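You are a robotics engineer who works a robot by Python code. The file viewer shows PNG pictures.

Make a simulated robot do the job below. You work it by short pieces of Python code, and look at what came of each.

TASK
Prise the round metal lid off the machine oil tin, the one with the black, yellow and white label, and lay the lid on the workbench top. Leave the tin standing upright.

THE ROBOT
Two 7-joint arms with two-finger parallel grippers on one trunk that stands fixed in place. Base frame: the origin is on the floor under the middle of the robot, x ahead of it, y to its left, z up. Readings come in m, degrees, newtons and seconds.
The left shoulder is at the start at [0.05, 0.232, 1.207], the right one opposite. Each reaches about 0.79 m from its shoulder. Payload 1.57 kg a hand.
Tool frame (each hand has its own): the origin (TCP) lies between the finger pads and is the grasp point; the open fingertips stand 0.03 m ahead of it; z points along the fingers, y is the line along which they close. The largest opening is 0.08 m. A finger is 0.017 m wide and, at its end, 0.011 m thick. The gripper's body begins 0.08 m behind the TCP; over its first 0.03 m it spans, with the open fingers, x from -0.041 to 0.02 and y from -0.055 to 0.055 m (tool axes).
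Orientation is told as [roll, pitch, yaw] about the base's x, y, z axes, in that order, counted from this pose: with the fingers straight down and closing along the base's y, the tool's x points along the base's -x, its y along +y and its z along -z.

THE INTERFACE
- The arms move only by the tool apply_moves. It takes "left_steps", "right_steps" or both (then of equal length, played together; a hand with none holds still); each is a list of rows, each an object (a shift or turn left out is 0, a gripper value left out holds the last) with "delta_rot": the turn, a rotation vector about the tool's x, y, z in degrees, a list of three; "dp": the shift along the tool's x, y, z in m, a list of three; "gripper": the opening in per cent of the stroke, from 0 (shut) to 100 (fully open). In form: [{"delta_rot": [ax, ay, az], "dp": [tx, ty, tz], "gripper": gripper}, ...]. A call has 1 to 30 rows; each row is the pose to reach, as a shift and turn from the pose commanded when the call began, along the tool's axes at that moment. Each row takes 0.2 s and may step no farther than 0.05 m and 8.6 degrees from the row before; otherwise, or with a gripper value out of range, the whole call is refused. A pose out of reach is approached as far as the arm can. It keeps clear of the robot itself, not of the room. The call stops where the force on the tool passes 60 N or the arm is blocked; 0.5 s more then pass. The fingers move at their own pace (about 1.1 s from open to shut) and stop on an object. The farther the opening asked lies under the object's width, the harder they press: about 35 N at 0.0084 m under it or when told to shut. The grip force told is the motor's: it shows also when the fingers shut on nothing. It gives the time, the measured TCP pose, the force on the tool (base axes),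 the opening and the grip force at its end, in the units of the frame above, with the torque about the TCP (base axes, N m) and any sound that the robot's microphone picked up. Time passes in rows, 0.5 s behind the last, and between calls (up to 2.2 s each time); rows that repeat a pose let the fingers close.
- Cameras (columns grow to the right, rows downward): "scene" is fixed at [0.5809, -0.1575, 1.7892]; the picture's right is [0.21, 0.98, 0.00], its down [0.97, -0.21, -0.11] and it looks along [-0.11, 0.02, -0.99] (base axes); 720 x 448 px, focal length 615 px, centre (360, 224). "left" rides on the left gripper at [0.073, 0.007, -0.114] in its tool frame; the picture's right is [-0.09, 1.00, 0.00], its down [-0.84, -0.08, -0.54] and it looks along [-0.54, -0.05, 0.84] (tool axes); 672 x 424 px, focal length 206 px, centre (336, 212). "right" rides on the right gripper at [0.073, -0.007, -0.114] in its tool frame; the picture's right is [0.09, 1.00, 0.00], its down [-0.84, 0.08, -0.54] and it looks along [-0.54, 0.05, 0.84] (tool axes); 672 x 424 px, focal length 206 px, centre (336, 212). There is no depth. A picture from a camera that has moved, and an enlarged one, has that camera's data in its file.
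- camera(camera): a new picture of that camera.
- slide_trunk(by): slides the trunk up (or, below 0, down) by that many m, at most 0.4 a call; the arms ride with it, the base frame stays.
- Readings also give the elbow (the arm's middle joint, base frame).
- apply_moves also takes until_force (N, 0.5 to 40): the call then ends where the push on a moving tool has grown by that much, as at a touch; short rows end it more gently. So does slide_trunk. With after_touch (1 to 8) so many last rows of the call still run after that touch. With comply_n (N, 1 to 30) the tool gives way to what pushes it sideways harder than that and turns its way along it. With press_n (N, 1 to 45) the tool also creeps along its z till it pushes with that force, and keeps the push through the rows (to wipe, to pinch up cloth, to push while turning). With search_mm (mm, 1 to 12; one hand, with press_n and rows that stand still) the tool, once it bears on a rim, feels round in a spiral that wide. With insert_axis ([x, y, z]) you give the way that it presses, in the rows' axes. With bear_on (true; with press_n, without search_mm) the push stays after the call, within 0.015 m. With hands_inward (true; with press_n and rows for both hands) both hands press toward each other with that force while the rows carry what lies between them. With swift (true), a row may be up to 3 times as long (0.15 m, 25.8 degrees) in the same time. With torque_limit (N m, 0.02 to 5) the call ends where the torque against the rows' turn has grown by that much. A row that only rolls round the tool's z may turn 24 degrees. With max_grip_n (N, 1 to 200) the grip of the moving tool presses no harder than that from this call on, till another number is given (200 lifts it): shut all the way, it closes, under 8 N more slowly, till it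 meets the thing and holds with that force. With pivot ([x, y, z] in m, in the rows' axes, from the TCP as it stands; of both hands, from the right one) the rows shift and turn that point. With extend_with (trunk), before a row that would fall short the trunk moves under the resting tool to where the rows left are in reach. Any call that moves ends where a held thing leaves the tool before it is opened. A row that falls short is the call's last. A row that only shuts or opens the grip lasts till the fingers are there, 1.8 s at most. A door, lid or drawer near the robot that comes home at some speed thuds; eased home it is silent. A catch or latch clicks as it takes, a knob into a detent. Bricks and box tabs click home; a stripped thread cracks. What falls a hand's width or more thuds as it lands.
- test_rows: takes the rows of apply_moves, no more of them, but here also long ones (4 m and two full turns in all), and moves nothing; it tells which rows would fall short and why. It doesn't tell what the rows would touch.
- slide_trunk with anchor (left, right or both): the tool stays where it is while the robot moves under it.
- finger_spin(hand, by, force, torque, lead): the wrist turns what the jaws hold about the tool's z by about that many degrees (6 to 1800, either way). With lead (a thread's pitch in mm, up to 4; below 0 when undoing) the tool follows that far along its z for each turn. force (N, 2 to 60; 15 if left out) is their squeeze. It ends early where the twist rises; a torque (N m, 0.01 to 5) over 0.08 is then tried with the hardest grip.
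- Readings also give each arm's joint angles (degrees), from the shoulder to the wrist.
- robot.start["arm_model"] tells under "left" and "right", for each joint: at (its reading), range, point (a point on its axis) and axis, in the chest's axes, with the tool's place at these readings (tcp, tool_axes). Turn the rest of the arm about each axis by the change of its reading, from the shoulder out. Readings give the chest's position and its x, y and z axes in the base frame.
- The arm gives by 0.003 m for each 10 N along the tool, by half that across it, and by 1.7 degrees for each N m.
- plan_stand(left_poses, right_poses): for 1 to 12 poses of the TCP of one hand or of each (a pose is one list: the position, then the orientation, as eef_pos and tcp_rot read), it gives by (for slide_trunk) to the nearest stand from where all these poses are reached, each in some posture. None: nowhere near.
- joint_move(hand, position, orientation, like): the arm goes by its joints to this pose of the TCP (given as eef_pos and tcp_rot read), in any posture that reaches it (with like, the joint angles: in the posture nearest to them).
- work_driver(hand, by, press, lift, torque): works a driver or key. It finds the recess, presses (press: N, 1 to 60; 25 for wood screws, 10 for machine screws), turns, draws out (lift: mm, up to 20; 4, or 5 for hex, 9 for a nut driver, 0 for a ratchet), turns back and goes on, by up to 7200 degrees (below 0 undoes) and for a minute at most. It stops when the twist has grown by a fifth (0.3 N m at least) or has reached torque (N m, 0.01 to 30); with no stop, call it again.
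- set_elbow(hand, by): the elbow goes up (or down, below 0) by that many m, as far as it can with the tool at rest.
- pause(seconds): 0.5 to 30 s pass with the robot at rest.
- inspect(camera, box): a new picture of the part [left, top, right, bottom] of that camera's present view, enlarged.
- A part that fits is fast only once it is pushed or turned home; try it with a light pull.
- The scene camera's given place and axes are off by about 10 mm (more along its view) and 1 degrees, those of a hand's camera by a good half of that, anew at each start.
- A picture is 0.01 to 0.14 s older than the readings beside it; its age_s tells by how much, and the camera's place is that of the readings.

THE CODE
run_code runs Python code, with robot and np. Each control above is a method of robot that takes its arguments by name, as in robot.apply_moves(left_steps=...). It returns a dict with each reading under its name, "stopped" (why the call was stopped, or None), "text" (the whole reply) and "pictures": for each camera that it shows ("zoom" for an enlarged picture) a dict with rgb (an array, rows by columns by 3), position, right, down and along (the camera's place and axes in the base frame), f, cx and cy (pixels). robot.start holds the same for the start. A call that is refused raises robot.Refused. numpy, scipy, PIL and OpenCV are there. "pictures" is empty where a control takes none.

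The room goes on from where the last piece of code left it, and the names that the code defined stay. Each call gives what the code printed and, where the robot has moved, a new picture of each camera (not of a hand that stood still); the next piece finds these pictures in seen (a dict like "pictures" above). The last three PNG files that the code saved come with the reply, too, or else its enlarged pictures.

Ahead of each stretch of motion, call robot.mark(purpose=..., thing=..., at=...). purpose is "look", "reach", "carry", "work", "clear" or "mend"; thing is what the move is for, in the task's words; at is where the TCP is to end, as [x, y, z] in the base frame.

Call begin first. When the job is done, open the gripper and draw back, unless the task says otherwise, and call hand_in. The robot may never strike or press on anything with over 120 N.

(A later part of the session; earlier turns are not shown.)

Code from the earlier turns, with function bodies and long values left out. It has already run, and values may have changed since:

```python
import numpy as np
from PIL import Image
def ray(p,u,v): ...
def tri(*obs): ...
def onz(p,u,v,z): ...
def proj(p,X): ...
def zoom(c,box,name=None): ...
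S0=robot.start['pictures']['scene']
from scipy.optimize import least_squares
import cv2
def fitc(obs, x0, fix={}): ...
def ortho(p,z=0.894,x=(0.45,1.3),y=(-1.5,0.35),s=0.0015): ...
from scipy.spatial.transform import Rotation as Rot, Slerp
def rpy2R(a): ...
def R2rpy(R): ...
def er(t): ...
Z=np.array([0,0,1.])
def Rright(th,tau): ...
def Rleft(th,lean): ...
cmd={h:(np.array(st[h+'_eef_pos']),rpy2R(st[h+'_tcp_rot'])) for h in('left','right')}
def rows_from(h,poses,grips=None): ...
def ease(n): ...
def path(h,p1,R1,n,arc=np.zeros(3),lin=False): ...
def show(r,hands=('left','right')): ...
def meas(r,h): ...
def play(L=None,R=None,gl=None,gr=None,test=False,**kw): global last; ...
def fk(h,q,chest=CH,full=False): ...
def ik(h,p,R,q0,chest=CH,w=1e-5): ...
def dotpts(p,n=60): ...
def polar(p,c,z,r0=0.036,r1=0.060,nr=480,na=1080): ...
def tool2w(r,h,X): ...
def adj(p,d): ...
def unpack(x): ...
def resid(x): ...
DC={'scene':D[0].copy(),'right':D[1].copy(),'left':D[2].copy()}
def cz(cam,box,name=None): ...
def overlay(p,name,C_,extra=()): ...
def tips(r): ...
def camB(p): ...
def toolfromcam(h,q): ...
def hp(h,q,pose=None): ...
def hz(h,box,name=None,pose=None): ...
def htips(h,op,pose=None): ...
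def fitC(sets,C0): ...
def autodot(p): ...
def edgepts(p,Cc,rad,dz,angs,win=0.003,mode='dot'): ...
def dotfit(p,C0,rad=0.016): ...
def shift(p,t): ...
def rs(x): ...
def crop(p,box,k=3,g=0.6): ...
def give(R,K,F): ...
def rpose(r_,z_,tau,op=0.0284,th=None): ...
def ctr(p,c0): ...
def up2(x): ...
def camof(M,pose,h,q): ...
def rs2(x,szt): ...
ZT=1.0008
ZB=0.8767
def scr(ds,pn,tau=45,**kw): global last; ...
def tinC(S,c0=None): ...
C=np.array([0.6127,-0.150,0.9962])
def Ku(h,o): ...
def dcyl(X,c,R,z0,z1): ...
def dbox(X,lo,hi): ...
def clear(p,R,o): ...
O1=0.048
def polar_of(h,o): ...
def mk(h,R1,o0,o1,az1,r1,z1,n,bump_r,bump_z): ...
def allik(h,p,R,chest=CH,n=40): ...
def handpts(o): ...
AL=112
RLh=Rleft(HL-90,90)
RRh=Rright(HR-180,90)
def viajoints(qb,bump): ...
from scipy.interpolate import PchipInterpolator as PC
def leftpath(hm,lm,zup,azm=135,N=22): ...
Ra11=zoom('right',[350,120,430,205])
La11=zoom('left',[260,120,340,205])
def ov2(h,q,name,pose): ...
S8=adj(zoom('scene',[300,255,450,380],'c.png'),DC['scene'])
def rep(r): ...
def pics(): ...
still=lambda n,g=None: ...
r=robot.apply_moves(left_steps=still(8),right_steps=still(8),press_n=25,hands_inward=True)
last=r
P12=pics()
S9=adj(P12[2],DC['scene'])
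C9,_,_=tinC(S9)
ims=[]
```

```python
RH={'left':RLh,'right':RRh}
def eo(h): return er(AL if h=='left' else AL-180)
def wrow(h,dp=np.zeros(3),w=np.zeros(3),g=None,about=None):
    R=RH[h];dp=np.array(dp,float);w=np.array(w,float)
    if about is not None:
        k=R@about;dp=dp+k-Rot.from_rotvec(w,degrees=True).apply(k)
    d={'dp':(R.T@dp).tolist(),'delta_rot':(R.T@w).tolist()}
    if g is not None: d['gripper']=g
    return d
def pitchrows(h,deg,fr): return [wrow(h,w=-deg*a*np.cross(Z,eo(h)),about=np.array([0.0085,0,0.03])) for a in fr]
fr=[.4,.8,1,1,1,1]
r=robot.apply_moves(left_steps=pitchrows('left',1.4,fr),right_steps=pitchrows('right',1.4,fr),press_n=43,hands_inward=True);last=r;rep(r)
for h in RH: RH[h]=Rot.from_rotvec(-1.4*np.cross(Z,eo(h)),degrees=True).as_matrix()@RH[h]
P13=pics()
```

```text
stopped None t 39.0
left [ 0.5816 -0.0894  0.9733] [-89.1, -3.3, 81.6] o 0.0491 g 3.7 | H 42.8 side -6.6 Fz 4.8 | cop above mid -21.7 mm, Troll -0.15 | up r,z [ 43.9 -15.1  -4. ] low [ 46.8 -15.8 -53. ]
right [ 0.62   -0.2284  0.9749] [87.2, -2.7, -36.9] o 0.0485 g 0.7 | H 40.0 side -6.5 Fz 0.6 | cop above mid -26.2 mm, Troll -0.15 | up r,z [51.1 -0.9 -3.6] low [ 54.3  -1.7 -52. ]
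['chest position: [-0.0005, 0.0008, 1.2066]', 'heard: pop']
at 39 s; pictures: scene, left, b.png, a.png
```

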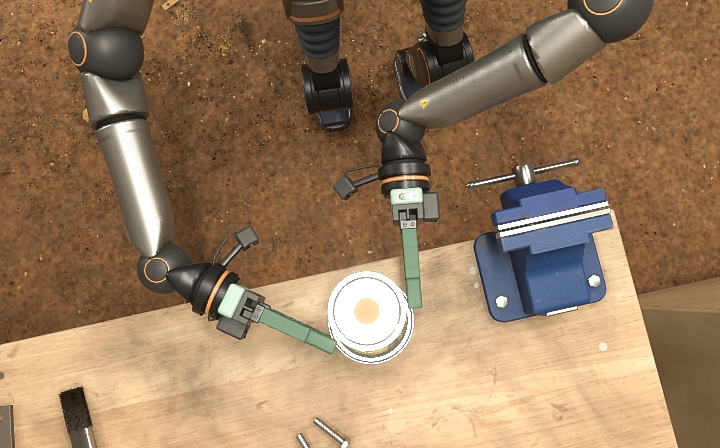

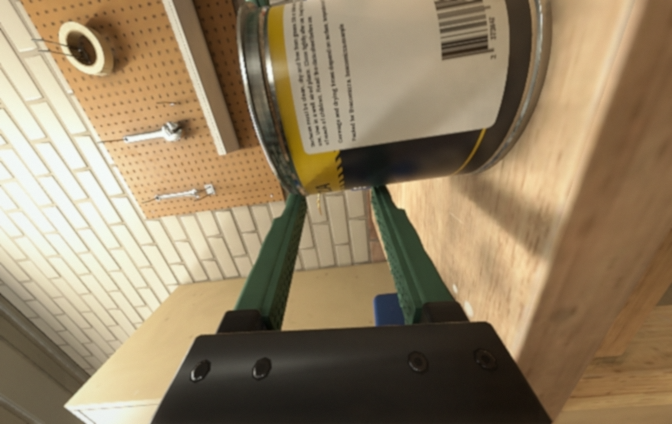

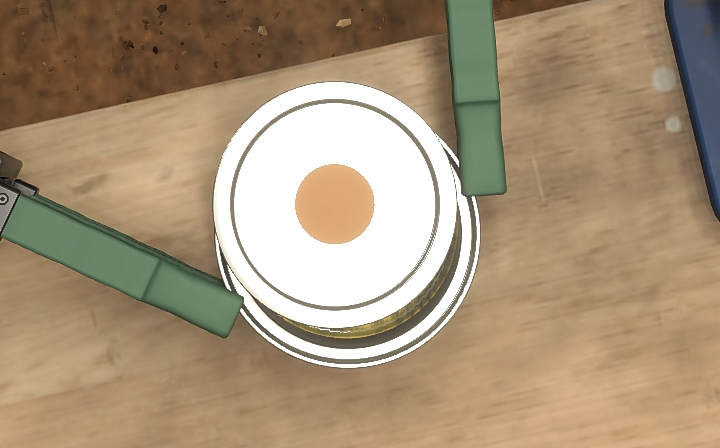

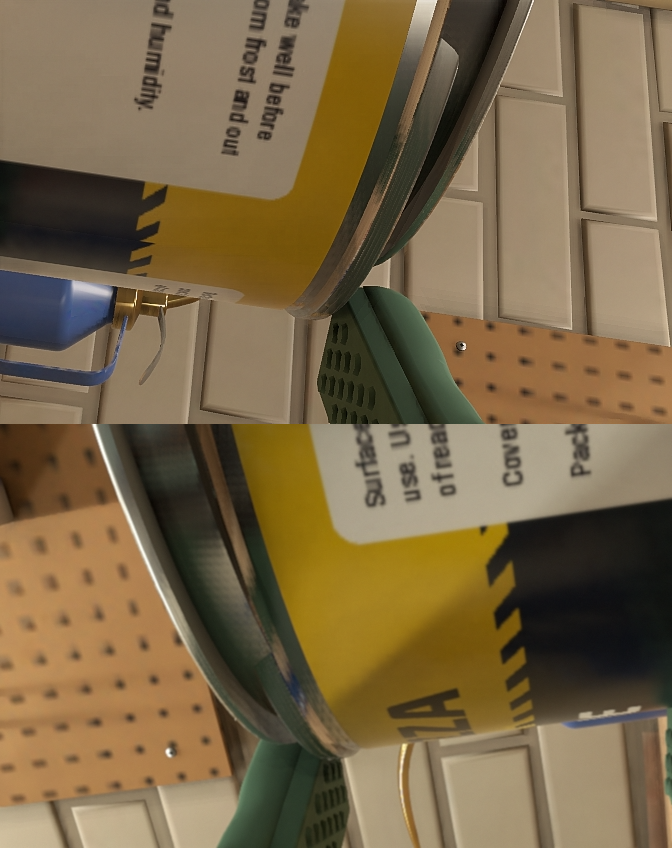

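```python
st13=last
Rw=zoom('right',[330,0,460,215],'a.png');Lw=zoom('left',[205,0,335,215],'b.png');Sw=zoom('scene',[315,262,425,372],'c.png')
```

```text
at 39 s; pictures: a.png, b.png, c.png
```

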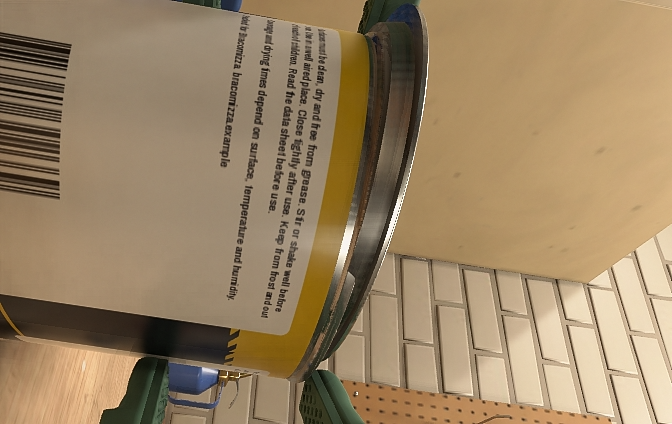

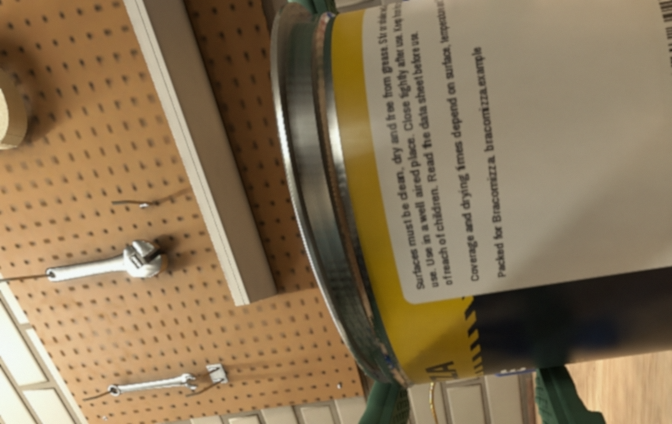

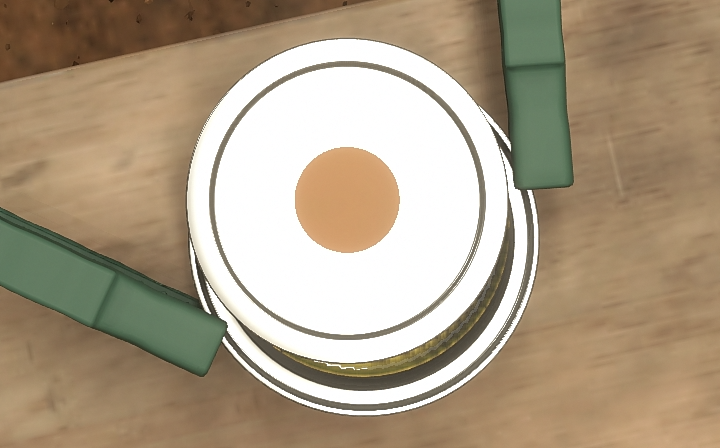

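```python
ds_=[0.002,0.006,0.010,0.014,0.018,0.022,0.026,0.031,0.036,0.038]
robot.mark(purpose='clear',thing='machine oil tin',at=(np.array(last['right_eef_pos'])+0.018*eo('right')).tolist())
r=robot.apply_moves(left_steps=[wrow('left',eo('left')*d) for d in ds_],right_steps=[wrow('right',eo('right')*d) for d in ds_]);last=r;rep(r)
st14=last
Rw=zoom('right',[330,0,460,215],'a.png');Lw=zoom('left',[205,0,335,215],'b.png');Sw=zoom('scene',[315,262,425,372],'c.png')
```

```text
stopped None t 41.3
left [ 0.5635 -0.0771  0.9737] [-89.2, -1.2, 77.0] o 0.048 g 0.0 | H -0.1 side -0.8 Fz -0.1 | cop above mid -10.7 mm, Troll 0.00 | up r,z [61.3 -1.4 -3.7] low [ 62.5  -1.4 -51.7]
right [ 0.6263 -0.2341  0.9725] [89.0, -0.8, -32.9] o 0.0483 g 0.1 | H 0.7 side -0.8 Fz -0.7 | cop above mid 36.0 mm, Troll 0.02 | up r,z [58.4  0.9 -4.8] low [ 59.4   0.6 -53.1]
['chest position: [0.0002, 0.0006, 1.2068]']
at 41 s; pictures: scene, right, left, a.png, b.png, c.png
```

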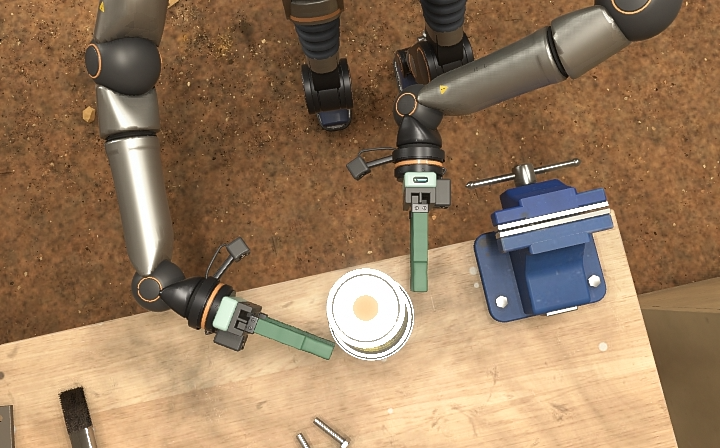

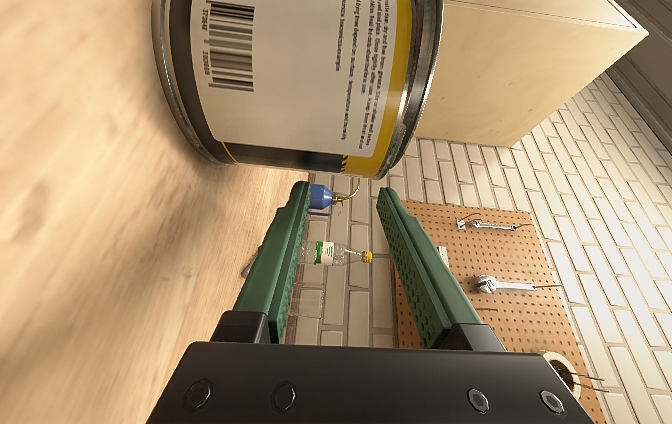

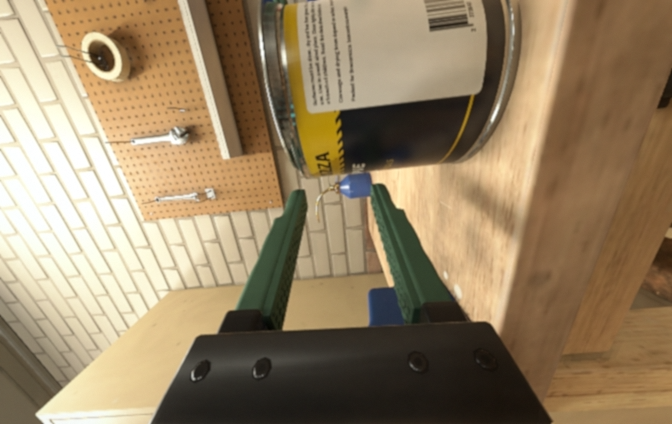

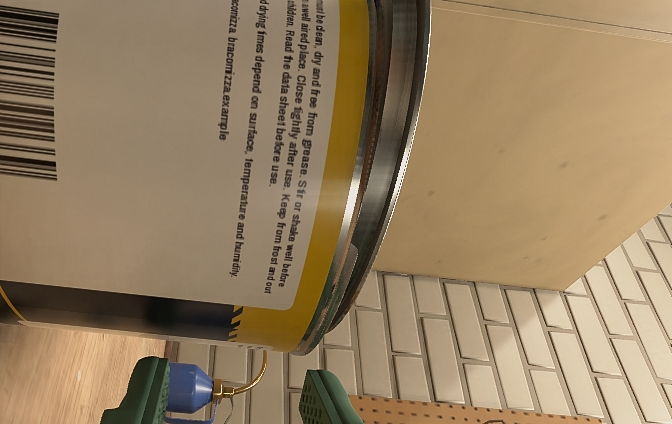

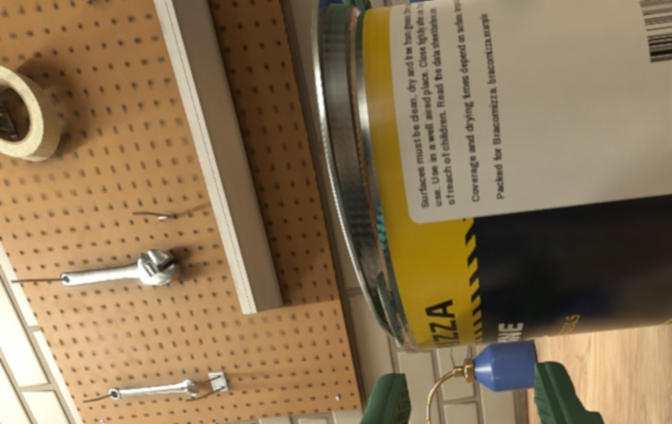

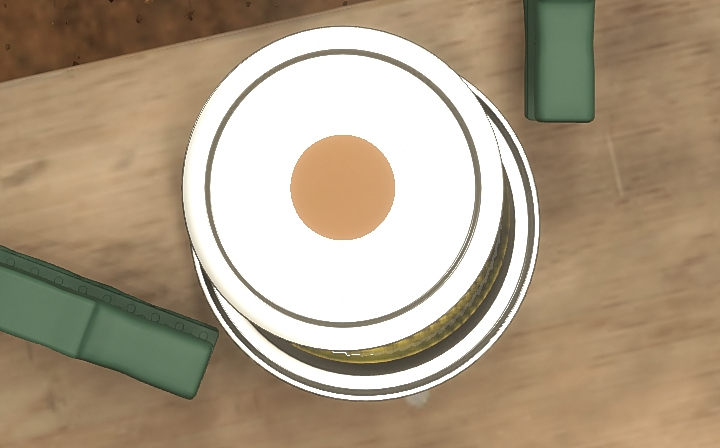

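```python
SW=adj(Sw,DC['scene']);RW=hp('right',Rw,meas(last,'right'));LW=hp('left',Lw,meas(last,'left'))
tc,res_=fitc([(SW,[(539,226),(365,401),(500,115),(470,365),(240,347),(200,282)])],[.61,-.15,.995,.0537],{2:.995});print(tc,res_)
def lidres(x,sets):
    c=x[:3];n=np.array([x[3],x[4],1.]);n/=np.linalg.norm(n);out=[]
    u_=np.cross([0,1,0],n);u_/=np.linalg.norm(u_);v_=np.cross(n,u_);a=np.radians(np.arange(0,360,0.1))
    for p,rad,dz,uv in sets:
        X=c+dz*n+rad*(np.cos(a)[:,None]*u_+np.sin(a)[:,None]*v_);Q=proj(p,X);dep=(X-p['position'])@p['along']
        for w in uv:
            d=np.linalg.norm(Q-w,axis=1);i=d.argmin();t=Q[(i+1)%len(a)]-Q[i-1];t/=np.linalg.norm(t)
            e_=w-Q[i];out.append((t[0]*e_[1]-t[1]*e_[0])*dep[i]/p['f']*1000)
    return np.array(out)
sets=[(SW,0.0497,-0.001,[(182.5,188),(343,26),(503.5,188),(343,349)]),
 (RW,0.0493,-0.0003,[(430,10),(424,70),(410,150),(392,220),(372,275),(350,312)]),
 (LW,0.0493,-0.0003,[(318,10),(313,60),(315,130),(330,210),(355,280),(380,330)])]
s=least_squares(lidres,[.599,-.155,1.004,.07,0.02],args=(sets,),x_scale=[.001,.001,.001,.02,.02],diff_step=1e-4);LC=s.x[:3];LN=np.r_[s.x[3:],1];LN/=np.linalg.norm(LN)
print(np.round(LC,4),np.round(LN,3),np.degrees(np.arccos(LN[2])),np.round(s.fun,1))
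C=np.r_[tc[:2],0.9962];d=LC-C;print(np.hypot(*d[:2]),np.degrees(np.arctan2(d[1],d[0])),np.degrees(np.arctan2(LN[1],LN[0])))
def drawlid(p,circs):
    im=p['rgb'].copy();n=LN;u_=np.cross([0,1,0],n);u_/=np.linalg.norm(u_);v_=np.cross(n,u_);a=np.radians(np.arange(0,360,2))
    for rad,dz,col in circs:
        for u,v in proj(p,LC+dz*n+rad*(np.cos(a)[:,None]*u_+np.sin(a)[:,None]*v_)):
            if 0<=u<im.shape[1] and 0<=v<im.shape[0]: cv2.circle(im,(int(u),int(v)),1,col,-1)
    return np.hstack([p['rgb'],im])
ci=[(0.0493,0,(0,0,255)),(0.045,-0.010,(255,0,0))]
Image.fromarray(np.vstack([drawlid(hz('right',[385,30,455,130],pose=meas(last,'right')),ci),drawlid(hz('left',[235,30,305,130],pose=meas(last,'left')),ci)])).save('a.png')
```

```text
[ 0.6103 -0.1513  0.995   0.0533] [ 0.1  0.1 -0.  -0.1 -0.1  0.1]
[ 0.5972 -0.1556  1.0035] [-0.072 -0.069  0.995] 5.718701136930002 [-0.9 -1.  -0.6 -1.1  0.8  0.3 -0.3 -0.6 -0.5  0.7  0.9 -0.4 -1.4 -0.8
  1.6  0.5]
0.013780327952078187 -161.70536552870047 -136.1640833724785
at 41 s; pictures: a.png
```

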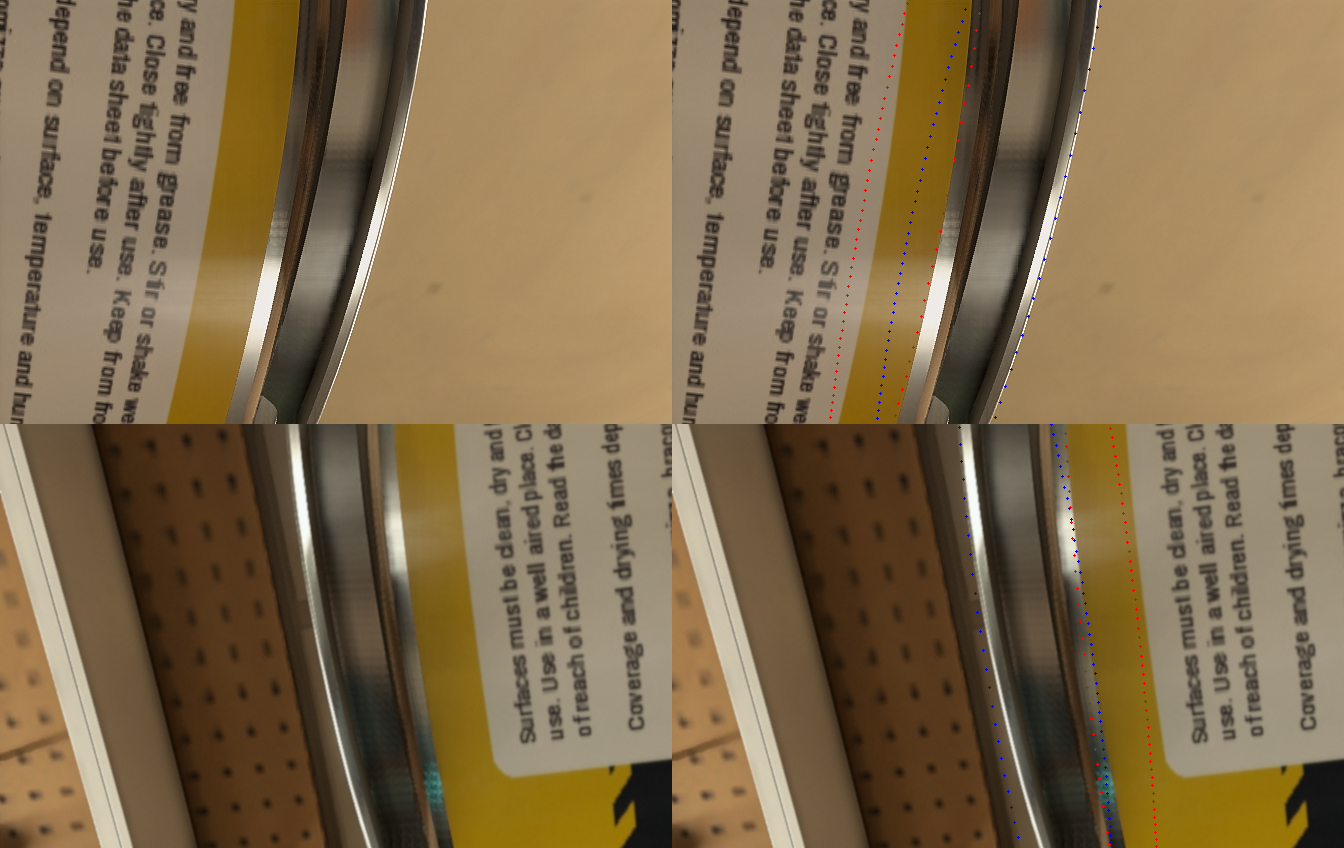

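```python
def oncyl(p,u,v,c,R):
    o,d=ray(p,u,v);oo=o[:2]-c[:2];dd=d[:2];A=dd@dd;B=oo@dd;Cc=oo@oo-R*R;D_=B*B-A*Cc
    X=o+d*(-B-np.sqrt(max(D_,0)))/A;return round(np.degrees(np.arctan2(*(X-c)[1::-1]))%360),round((X[2]-ZT)*1000,1)
LC0=onz(SW,342.5,187.5,1.002);print(LC0)
def cylview(p,c,R,a0=150,a1=280,z0=-0.014,z1=0.014):
    a=np.radians(np.linspace(a0,a1,1300));zz=np.linspace(z1,z0,420)+ZT
    X=np.stack([np.broadcast_to(c[0]+R*np.cos(a),(420,1300)),np.broadcast_to(c[1]+R*np.sin(a),(420,1300)),np.broadcast_to(zz[:,None],(420,1300))],-1)
    uv=(proj(p,X)-.5).astype(np.float32);im=cv2.remap(p['rgb'],uv[...,0],uv[...,1],cv2.INTER_CUBIC)
    for mm in range(int(z0*1000),int(z1*1000)+1,2):
        y=int((z1-mm/1000)/(z1-z0)*419);cv2.line(im,(0,y),(1300,y),(255,0,0),1) if mm%4==0 else None;cv2.putText(im,str(mm),(4,y-2),0,0.45,(255,255,0),1)
    for an in range(a0,a1,10): cv2.putText(im,str(an),(int((an-a0)/(a1-a0)*1299),12),0,0.45,(0,255,255),1)
    return im
Image.fromarray(np.vstack([cylview(RW,LC0,0.0493),cylview(LW,LC0,0.0493,120,250)])).save('a.png')
Image.fromarray(np.vstack([cylview(RW,C,0.0533),cylview(LW,C,0.0533,120,250)])).save('b.png')
```

```text
[ 0.59781695 -0.15542709  1.002     ]
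at 41 s; pictures: a.png, b.png
```

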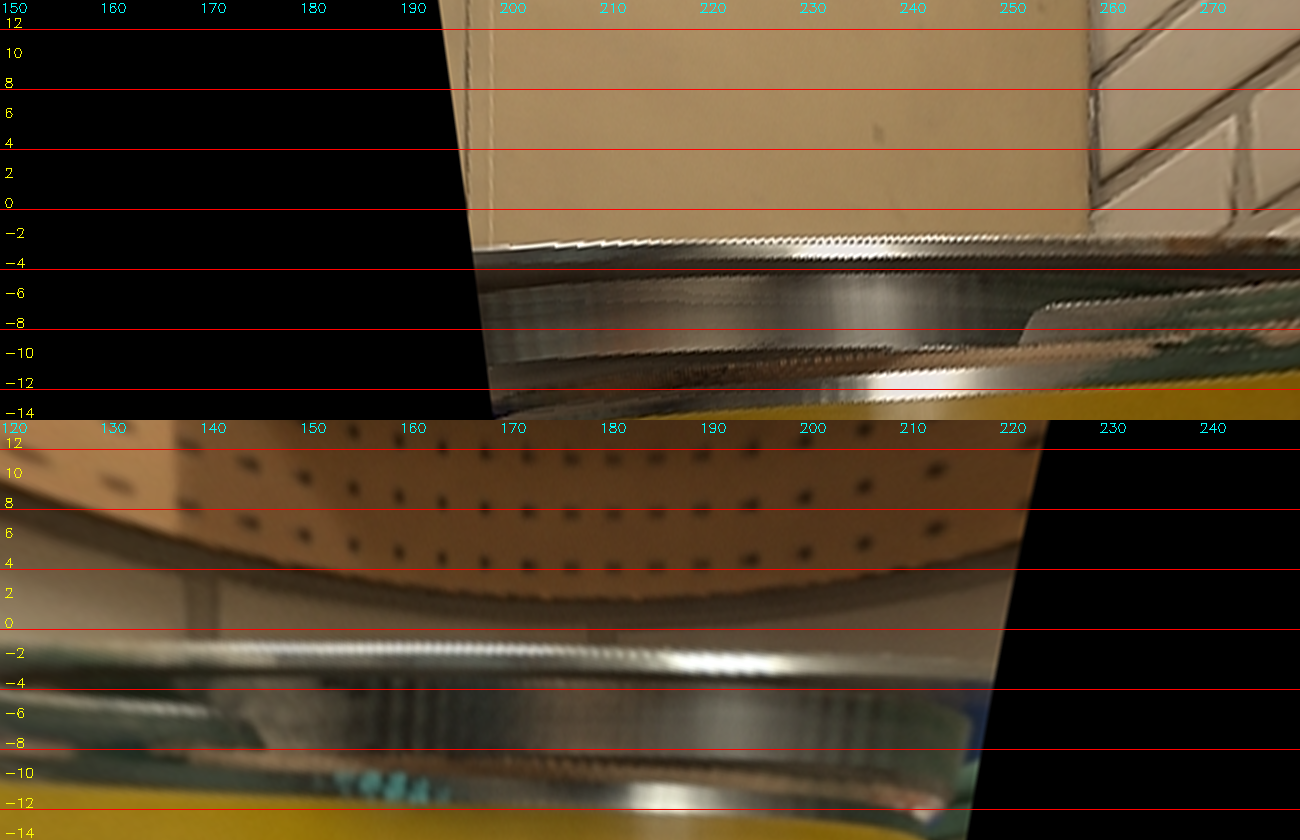

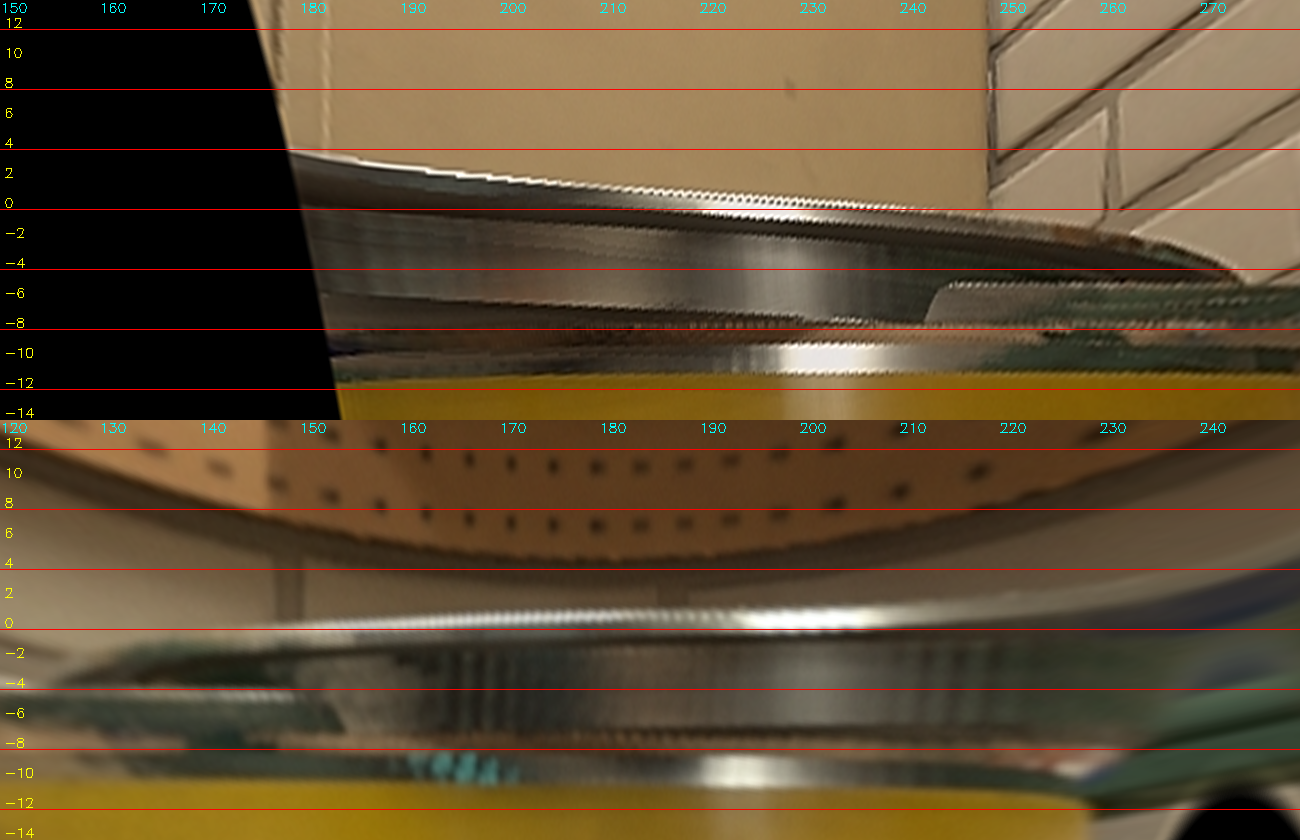

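```python
cmd['left']=meas(last,'left');cmd['right']=meas(last,'right')
C=np.array([0.6103,-0.1513,0.9962]);LC=np.array([0.5976,-0.1555,ZT-0.0007])
print('bench edge',[np.round(onz(adj(S0,DC['scene']),u,v,ZB),3) for u,v in((100,323),(200,301.5),(330,272.5),(450,246))])
print('bolts',np.round(onz(adj(S0,DC['scene']),316,420,ZB),3),np.round(onz(adj(S0,DC['scene']),299,435,ZB),3))
AZ=-153;RP=Rright(AZ,90);ZP=0.9986;TIP=np.array([0,0,0.03])
N=13;u=np.arange(1,N+1)/N;s=u-0.8*np.sin(2*np.pi*u)/(2*np.pi)
t0=cmd['right'][0]+cmd['right'][1]@TIP;r0=np.hypot(*(t0-C)[:2]);a0=np.degrees(np.arctan2(*(t0-C)[1::-1]))
rr=PC([0,.15,.5,.8,1],[r0,0.076,0.084,0.080,0.056])(s);az=PC([0,.1,.82,1],[a0,a0-5,AZ+2,AZ])(s);zz=PC([0,.7,1],[t0[2],ZP,ZP])(s)
sl=Slerp([0,1],Rot.from_matrix([cmd['right'][1],RP]));Rp=[]
for i in range(N):
    R=sl(min(1,s[i]/0.85)).as_matrix();Rp.append((np.r_[C[:2],zz[i]]+rr[i]*er(az[i])-R@TIP,R))
gr=[60,60]+[32]*(N-2)
pLend=np.array([0.47,-0.02,1.10])
pl0=cmd['left'][0];Lp=[(np.r_[pl0[:2]+(pLend-pl0)[:2]*a**1.3,pl0[2]+(pLend[2]-pl0[2])*a]+0.006*np.sin(np.pi*a**.5)*er(AL),cmd['left'][1]) for a in np.r_[ease(9),[1]*(N-9)]]
gl=[60]*5+[100]*(N-5)
for i in range(N):
    o=0.048 if i<4 else 0.026;X=Rp[i][0]+handpts(o)@Rp[i][1].T
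    print(np.round(Rp[i][0],3),clear(*Rp[i],o),round(dcyl(X,LC,0.0525,ZT-0.0047,ZT)*1000),clear(*Lp[i],0.048 if i<5 else 0.08))
PL=np.array([0.632,-0.325,ZB])
def tipPose(tp,azm,pitch,y=0):
    R=Rright(azm,90-pitch);return np.array(tp)-R@np.array([0,y,0.03]),R
ex=[(Rp[-1][0]+0.03*Z,RP),tipPose([0.575,-0.28,1.01],AZ,8),tipPose(PL+0.041*er(AZ)+0.038*Z,AZ,22),tipPose(PL+0.05*er(AZ)+0.009*Z,AZ,40,-0.01),tipPose(PL+0.09*er(AZ)+0.03*Z,AZ,40),tipPose([0.50,-0.38,1.05],AZ,40)]
print(play(Lp+[Lp[-1]]*len(ex),Rp+ex,test=True)['text'])
q=np.array(last['right_joint angles'])
for p,R in Rp+ex:
    q,e=ik('right',p,R,q);print(np.round(q),round(e,4))
```

```text
bench edge [array([ 0.539, -0.535,  0.877]), array([ 0.541, -0.388,  0.877]), array([ 0.541, -0.196,  0.877]), array([ 0.542, -0.017,  0.877])]
bolts [ 0.74  -0.259  0.877] [ 0.755 -0.287  0.877]
[ 0.626 -0.236  0.974] [  6. 218.  42.] 10 [12. 22. 57.]
[ 0.625 -0.238  0.976] [  9. 221.  44.] 12 [20. 22. 69.]
[ 0.622 -0.243  0.979] [ 13. 226.  47.] 15 [30. 30. 87.]
[ 0.613 -0.249  0.984] [ 17. 234.  52.] 19 [ 44.  46. 108.]
[ 0.593 -0.254  0.989] [ 21. 243.  57.] 19 [ 62.  63. 131.]
[ 0.562 -0.251  0.994] [ 26. 243.  62.] 20 [ 81.  62. 137.]
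[ 0.534 -0.235  0.998] [ 29. 230.  72.] 20 [101.  70. 157.]
[ 0.518 -0.215  0.999] [ 29. 214.  85.] 20 [115.  77. 170.]
[ 0.514 -0.204  0.999] [ 26. 205.  90.] 18 [120.  80. 174.]
[ 0.52  -0.198  0.999] [ 19. 200.  88.] 12 [120.  80. 174.]
[ 0.527 -0.194  0.999] [ 10. 196.  83.] 10 [120.  80. 174.]
[ 0.531 -0.192  0.999] [  5. 193.  81.] 10 [120.  80. 174.]
[ 0.534 -0.19   0.999] [  2. 192.  79.] 10 [120.  80. 174.]
every row is in reach
[ 42.  34. -32.  49. 139. -59. -10.] 0.0
[ 41.  35. -31.  51. 139. -57.  -9.] 0.0
[ 38.  36. -30.  56. 140. -53.  -8.] 0.0
[ 34.  39. -29.  63. 140. -48.  -6.] 0.0
[ 26.  44. -26.  75. 141. -39.  -4.] 0.0
[ 16.  48. -22.  89. 142. -28.  -3.] 0.0
[  8.  50. -21. 101. 141. -15.  -3.] 0.0
[  4.  50. -23. 109. 140.  -3.  -3.] 0.0
[  4.  50. -26. 113. 140.   5.  -4.] 0.0
[  7.  49. -28. 112. 141.   8.  -5.] 0.0
[  9.  48. -30. 111. 141.   9.  -5.] 0.0
[ 10.  48. -32. 110. 141.   9.  -6.] 0.0
[ 11.  48. -32. 110. 142.   9.  -6.] 0.0
[ 17.  53. -37. 114. 148.  14.  -6.] 0.0
[ 17.  67. -34. 105. 154.  -0.   0.] 0.0
[ 34.  67. -55.  85. 145. -12.  12.] 0.0
[ 52.  66. -69.  85.  93. -26.  69.] 0.0
[ 49.  76. -69.  93.  98. -24.  67.] 0.0
[ 58.  93. -59. 109. 104. -39.  73.] 0.0
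at 41 s; pictures: scene
```

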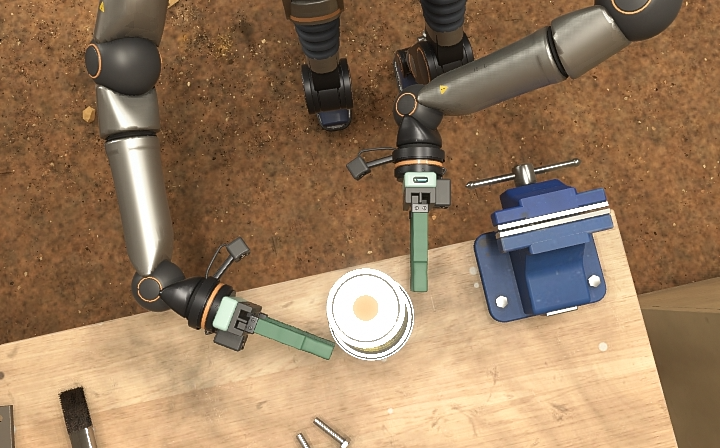

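```python
AZ=-148;HZ=-141;RP=Rright(HZ,90)
N=12;u=np.arange(1,N+1)/N;s=u-0.8*np.sin(2*np.pi*u)/(2*np.pi)
rr=PC([0,.15,.5,.78,1],[r0,0.076,0.083,0.079,0.0565])(s);az=PC([0,.1,.8,1],[a0,a0-5,AZ+3,AZ])(s);zz=PC([0,.7,1],[t0[2],ZP,ZP])(s)
sl=Slerp([0,1],Rot.from_matrix([cmd['right'][1],RP]));Rp=[]
for i in range(N):
    R=sl(min(1,s[i]/0.85)).as_matrix();Rp.append((np.r_[C[:2],zz[i]]+rr[i]*er(az[i])-R@TIP,R))
gr=[60]+[32]*(N-1);Lp=Lp[:N];gl=gl[:N]
print([int(clear(*a,0.026)[0]) for a in Rp],[round(dcyl(a[0]+handpts(0.026)@a[1].T,LC,0.0525,ZT-0.0047,ZT)*1000) for a in Rp])
t=play(Lp,Rp,test=True)['text'];print(t)
if 'every row' in t:
    robot.mark(purpose='reach',thing='lid of the machine oil tin',at=Rp[-1][0].tolist())
    r=play(Lp,Rp,gl,gr);show(r);print(r['right_joint angles'],cmd['right'][0])
    Rz=zoom('right',[300,120,410,230],'a.png');Sz=zoom('scene',[305,245,425,365],'b.png')
```

```text
[6, 9, 14, 18, 23, 27, 28, 25, 18, 10, 5, 3] [10, 13, 17, 18, 19, 20, 20, 17, 13, 10, 10, 10]
every row is in reach
stopped: None t 44.0
left [0.471, -0.0211, 1.0982] [-89.0, -1.1, 77.0] F [-0.4, 0.2, 0.6] T [0.01, 0.01, 0.01] open 0.08 0.0
right [0.5408, -0.2002, 1.0016] [90.0, -0.3, -51.1] F [0.3, -0.2, 0.5] T [0.02, -0.01, -0.03] open 0.0251 0.1
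[13.0, 47.1, -25.9, 100.9, 133.6, -13.5, 4.0] [ 0.5390709  -0.20012005  0.9986    ]
at 44 s; pictures: scene, right, left, a.png, b.png
```

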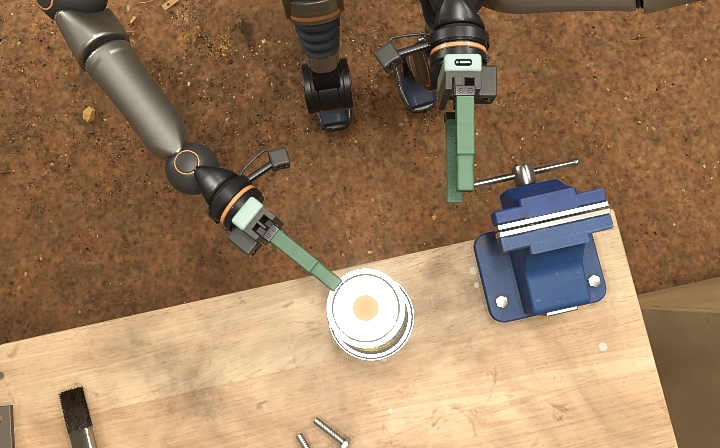

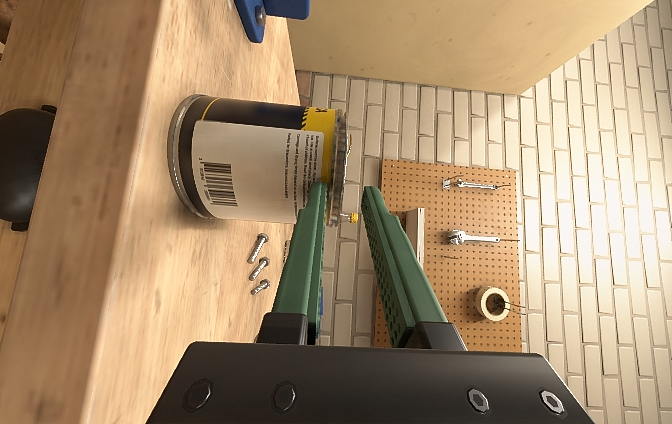

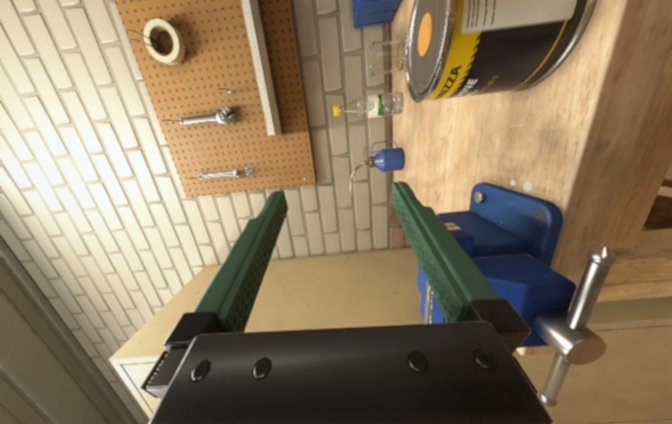

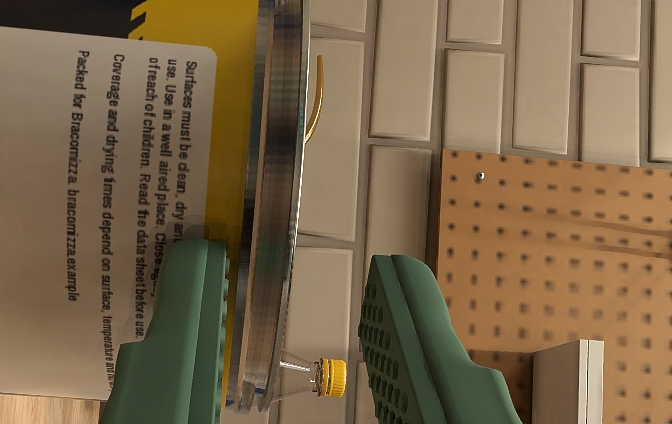

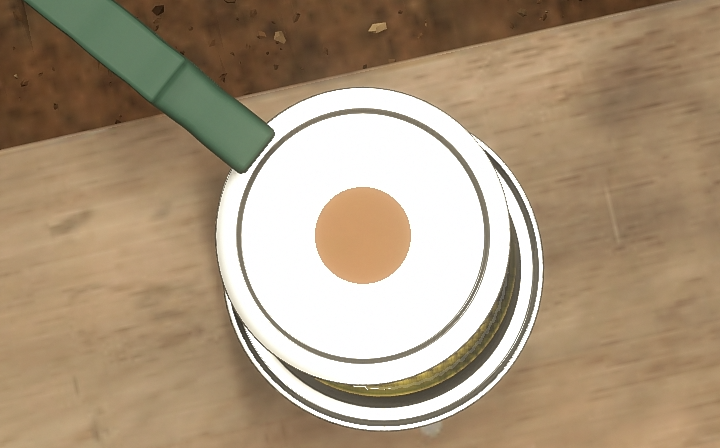

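```python
p0,R_=cmd['right'];p1=p0+0.0022*R_[:,2]-0.0029*Z
robot.mark(purpose='reach',thing='lid of the machine oil tin',at=p1.tolist())
r=play(None,[(p0+(p1-p0)*0.7,R_),(p1,R_),(p1,R_),(p1,R_)],gr=[32,18,0,0],max_grip_n=25);show(r,['right'])
Rz=zoom('right',[300,120,410,230],'a.png');Sz=zoom('scene',[305,245,425,365],'b.png')
```

```text
stopped: None t 45.7
right [0.5428, -0.1993, 0.9978] [90.2, -0.3, -51.1] F [0.6, 0.0, 0.7] T [0.04, -0.01, -0.02] open 0.0025 21.9
at 46 s; pictures: scene, right, a.png, b.png
```

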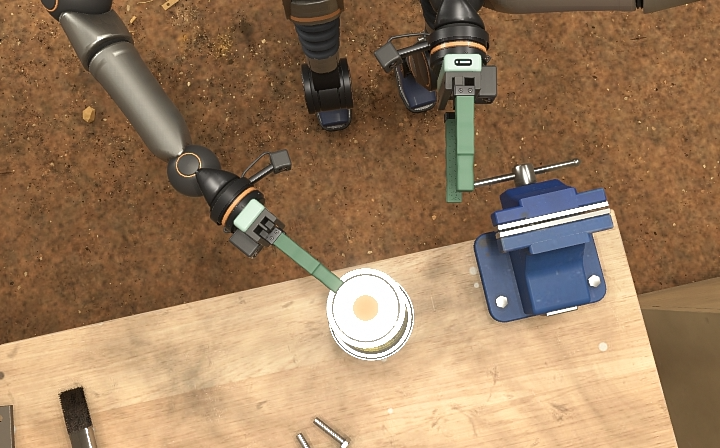

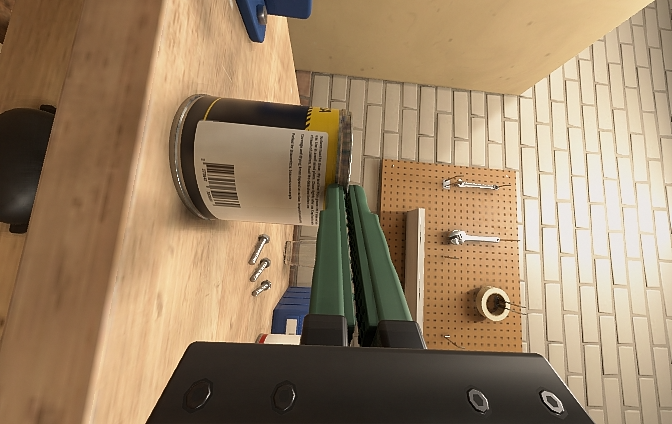

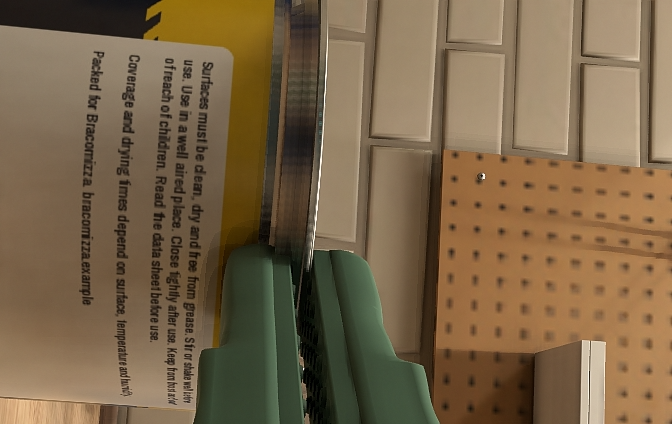

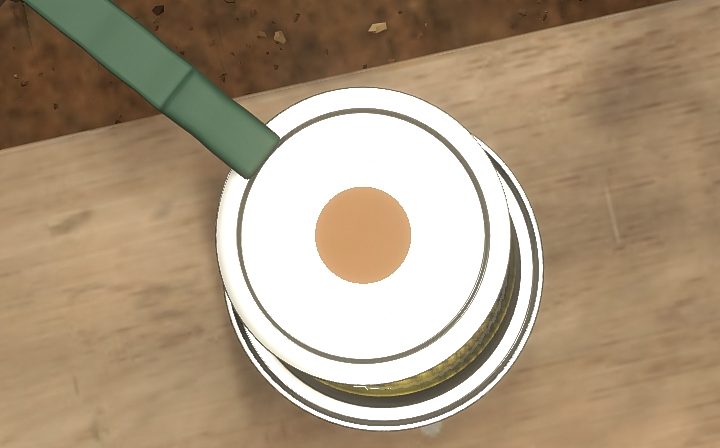

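```python
p0=np.array([0.5425,-0.199,0.998]);cmd['right']=(p0,RP)
LCt=np.array([0,0,0.070]);FAR=np.array([0,-0.002,0.1225])
PL=np.array([0.634,-0.325,ZB]);far=PL+0.0525*er(HZ+180)
Rq=Rright(HZ,68);cend=far+0.006*Z-Rq@FAR+Rq@LCt;c0=p0+RP@LCt
N=17;u=np.arange(1,N+1)/N;s=u-0.9*np.sin(2*np.pi*u)/(2*np.pi)
fy=PC([0,.08,.3,.62,.85,1],[0,0.01,.3,.85,.99,1])(s);zz=PC([0,.1,.3,.5,.8,1],[c0[2],c0[2]+0.02,c0[2]+0.03,c0[2]+0.005,cend[2]+0.035,cend[2]])(s);pt=PC([0,.25,.9,1],[0,0,22,22])(s)
Rp=[]
a=np.radians(np.arange(0,360,10));ring=np.stack([0.0525*np.cos(a),-0.007+0*a,0.07+0.0525*np.sin(a)],1)
for i in range(N):
    R=Rright(HZ,90-pt[i]);c=np.r_[c0[:2]+(cend-c0)[:2]*fy[i],zz[i]];Rp.append((c-R@LCt,R))
    X=Rp[-1][0]+ring@R.T;print(np.round(Rp[-1][0],3),round(pt[i]),clear(*Rp[-1],0.003),round(dcyl(X,C,0.0537,ZB,0.9965)*1000),round((X[:,2].min()-ZB)*1000))
t=play(None,Rp,test=True)['text'];print(t)
if 'every row' in t:
    robot.mark(purpose='carry',thing='lid of the machine oil tin',at=Rp[-1][0].tolist())
    r=play(None,Rp);show(r,['right']);print(r['right_joint angles'],cmd['right'][0],[l for l in r['text'].split('\n') if 'heard' in l])
    Rz=zoom('right',[270,70,420,230],'a.png');Sz=zoom('scene',[160,255,430,420],'b.png')
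```

```text
[ 0.543 -0.199  1.   ] 0 [ -1. 201.  70.] -4 116
[ 0.543 -0.199  1.003] 0 [ -1. 202.  73.] 0 120
[ 0.543 -0.2    1.01 ] 0 [ -0. 202.  79.] 6 126
[ 0.543 -0.201  1.017] 0 [  4. 204.  87.] 14 134
[ 0.545 -0.211  1.022] 0 [ 10. 214.  91.] 19 139
[ 0.551 -0.232  1.027] 0 [ 21. 236.  95.] 23 143
[ 0.557 -0.259  1.028] 1 [ 39. 263.  97.] 22 142
[ 0.566 -0.294  1.018] 5 [ 67. 296.  92.] 5 124
[ 0.575 -0.327  1.005] 10 [ 98. 324.  87.] 29 100
[ 0.581 -0.346  0.988] 15 [114. 338.  78.] 49 72
[ 0.585 -0.357  0.97 ] 19 [125. 345.  67.] 62 46
[ 0.587 -0.361  0.957] 22 [129. 347.  57.] 67 29
[ 0.587 -0.362  0.946] 22 [130. 346.  46.] 68 17
[ 0.587 -0.363  0.938] 22 [131. 346.  39.] 69 9
[ 0.587 -0.363  0.934] 22 [131. 346.  34.] 69 5
[ 0.587 -0.363  0.932] 22 [131. 345.  32.] 69 3
[ 0.587 -0.363  0.93 ] 22 [131. 345.  31.] 69 1
every row is in reach
stopped: None t 49.4
right [0.5859, -0.3625, 0.9298] [68.3, -0.1, -51.2] F [0.0, -0.2, 0.1] T [0.03, -0.02, 0.0] open 0.0025 20.9
[29.7, 54.5, -32.7, 68.4, 127.5, -39.9, 12.4] [ 0.58711416 -0.36296741  0.93044368] []
at 49 s; pictures: scene, right, a.png, b.png
```

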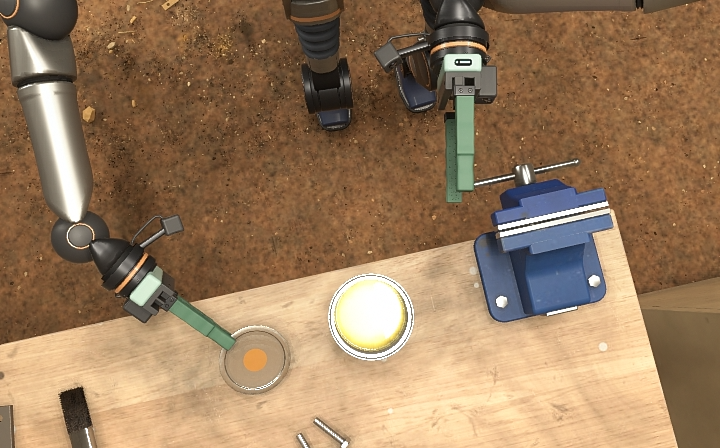

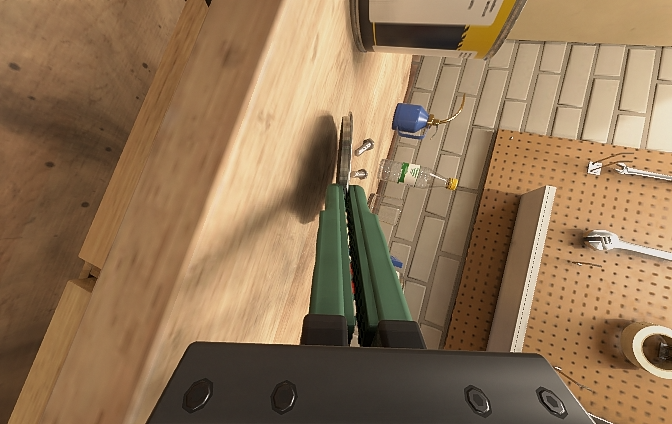

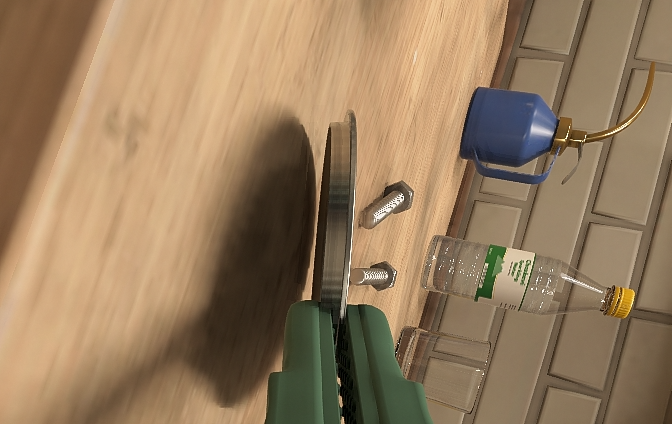

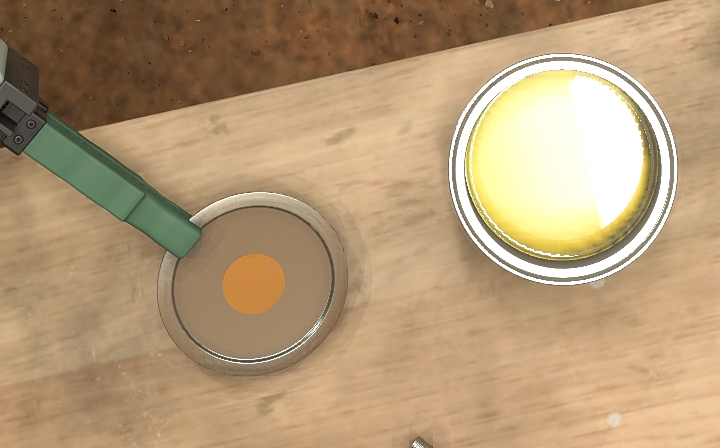

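```python
p0,R0_=cmd['right'];p1=p0-0.0045*Z;O2=0.0224;Et=np.array([0,-O2/2,0.018]);back=er(HZ)
E0=p1+R0_@Et;print(E0-ZB*Z)
Rp=[(p0-0.003*Z,R0_),(p1,R0_),(p1,R0_)];gr=[0,0,28]
for pit,h,b in((25,0.029,0.0005),(30,0.026,0.001),(36,0.023,0.0017),(41,0.0205,0.003),(45,0.019,0.006),(47,0.0185,0.012),(47,0.0185,0.020),(47,0.020,0.028),(47,0.023,0.033)):
    R=Rright(HZ,90-pit);Ew=np.r_[E0[:2],ZB+h]+b*back;Rp.append((Ew-R@Et,R));gr.append(28)
for p,R in Rp[2:]: print(np.round(p,3),clear(p,R,O2))
t=play(None,Rp,test=True)['text'];print(t)
if 'every row' in t:
    robot.mark(purpose='carry',thing='lid of the machine oil tin',at=Rp[-1][0].tolist())
    r=play(None,Rp,gr=gr);show(r,['right']);print([l for l in r['text'].split('\n') if 'heard' in l])
    Rz=zoom('right',[270,70,420,230],'a.png');Sz=zoom('scene',[160,255,430,420],'b.png')
```

```text
[ 0.5968236  -0.35510486  0.0321163 ]
[ 0.587 -0.363  0.926] [129. 343.  17.]
[ 0.587 -0.363  0.923] [128. 342.  14.]
[ 0.588 -0.362  0.921] [127. 341.  10.]
[ 0.589 -0.361  0.919] [126. 340.   7.]
[ 0.59  -0.361  0.917] [126. 339.   4.]
[ 0.588 -0.362  0.916] [127. 340.   3.]
[ 0.584 -0.365  0.916] [131. 344.   2.]
[ 0.578 -0.37   0.916] [136. 349.   2.]
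[ 0.572 -0.375  0.918] [141. 354.   4.]
[ 0.568 -0.378  0.921] [145. 357.   7.]
every row is in reach
stopped: None t 52.6
right [0.567, -0.3798, 0.919] [43.1, 0.1, -51.2] F [0.9, 1.0, 0.6] T [0.0, 0.02, 0.0] open 0.0226 0.1
[]
at 53 s; pictures: scene, right, a.png, b.png
```

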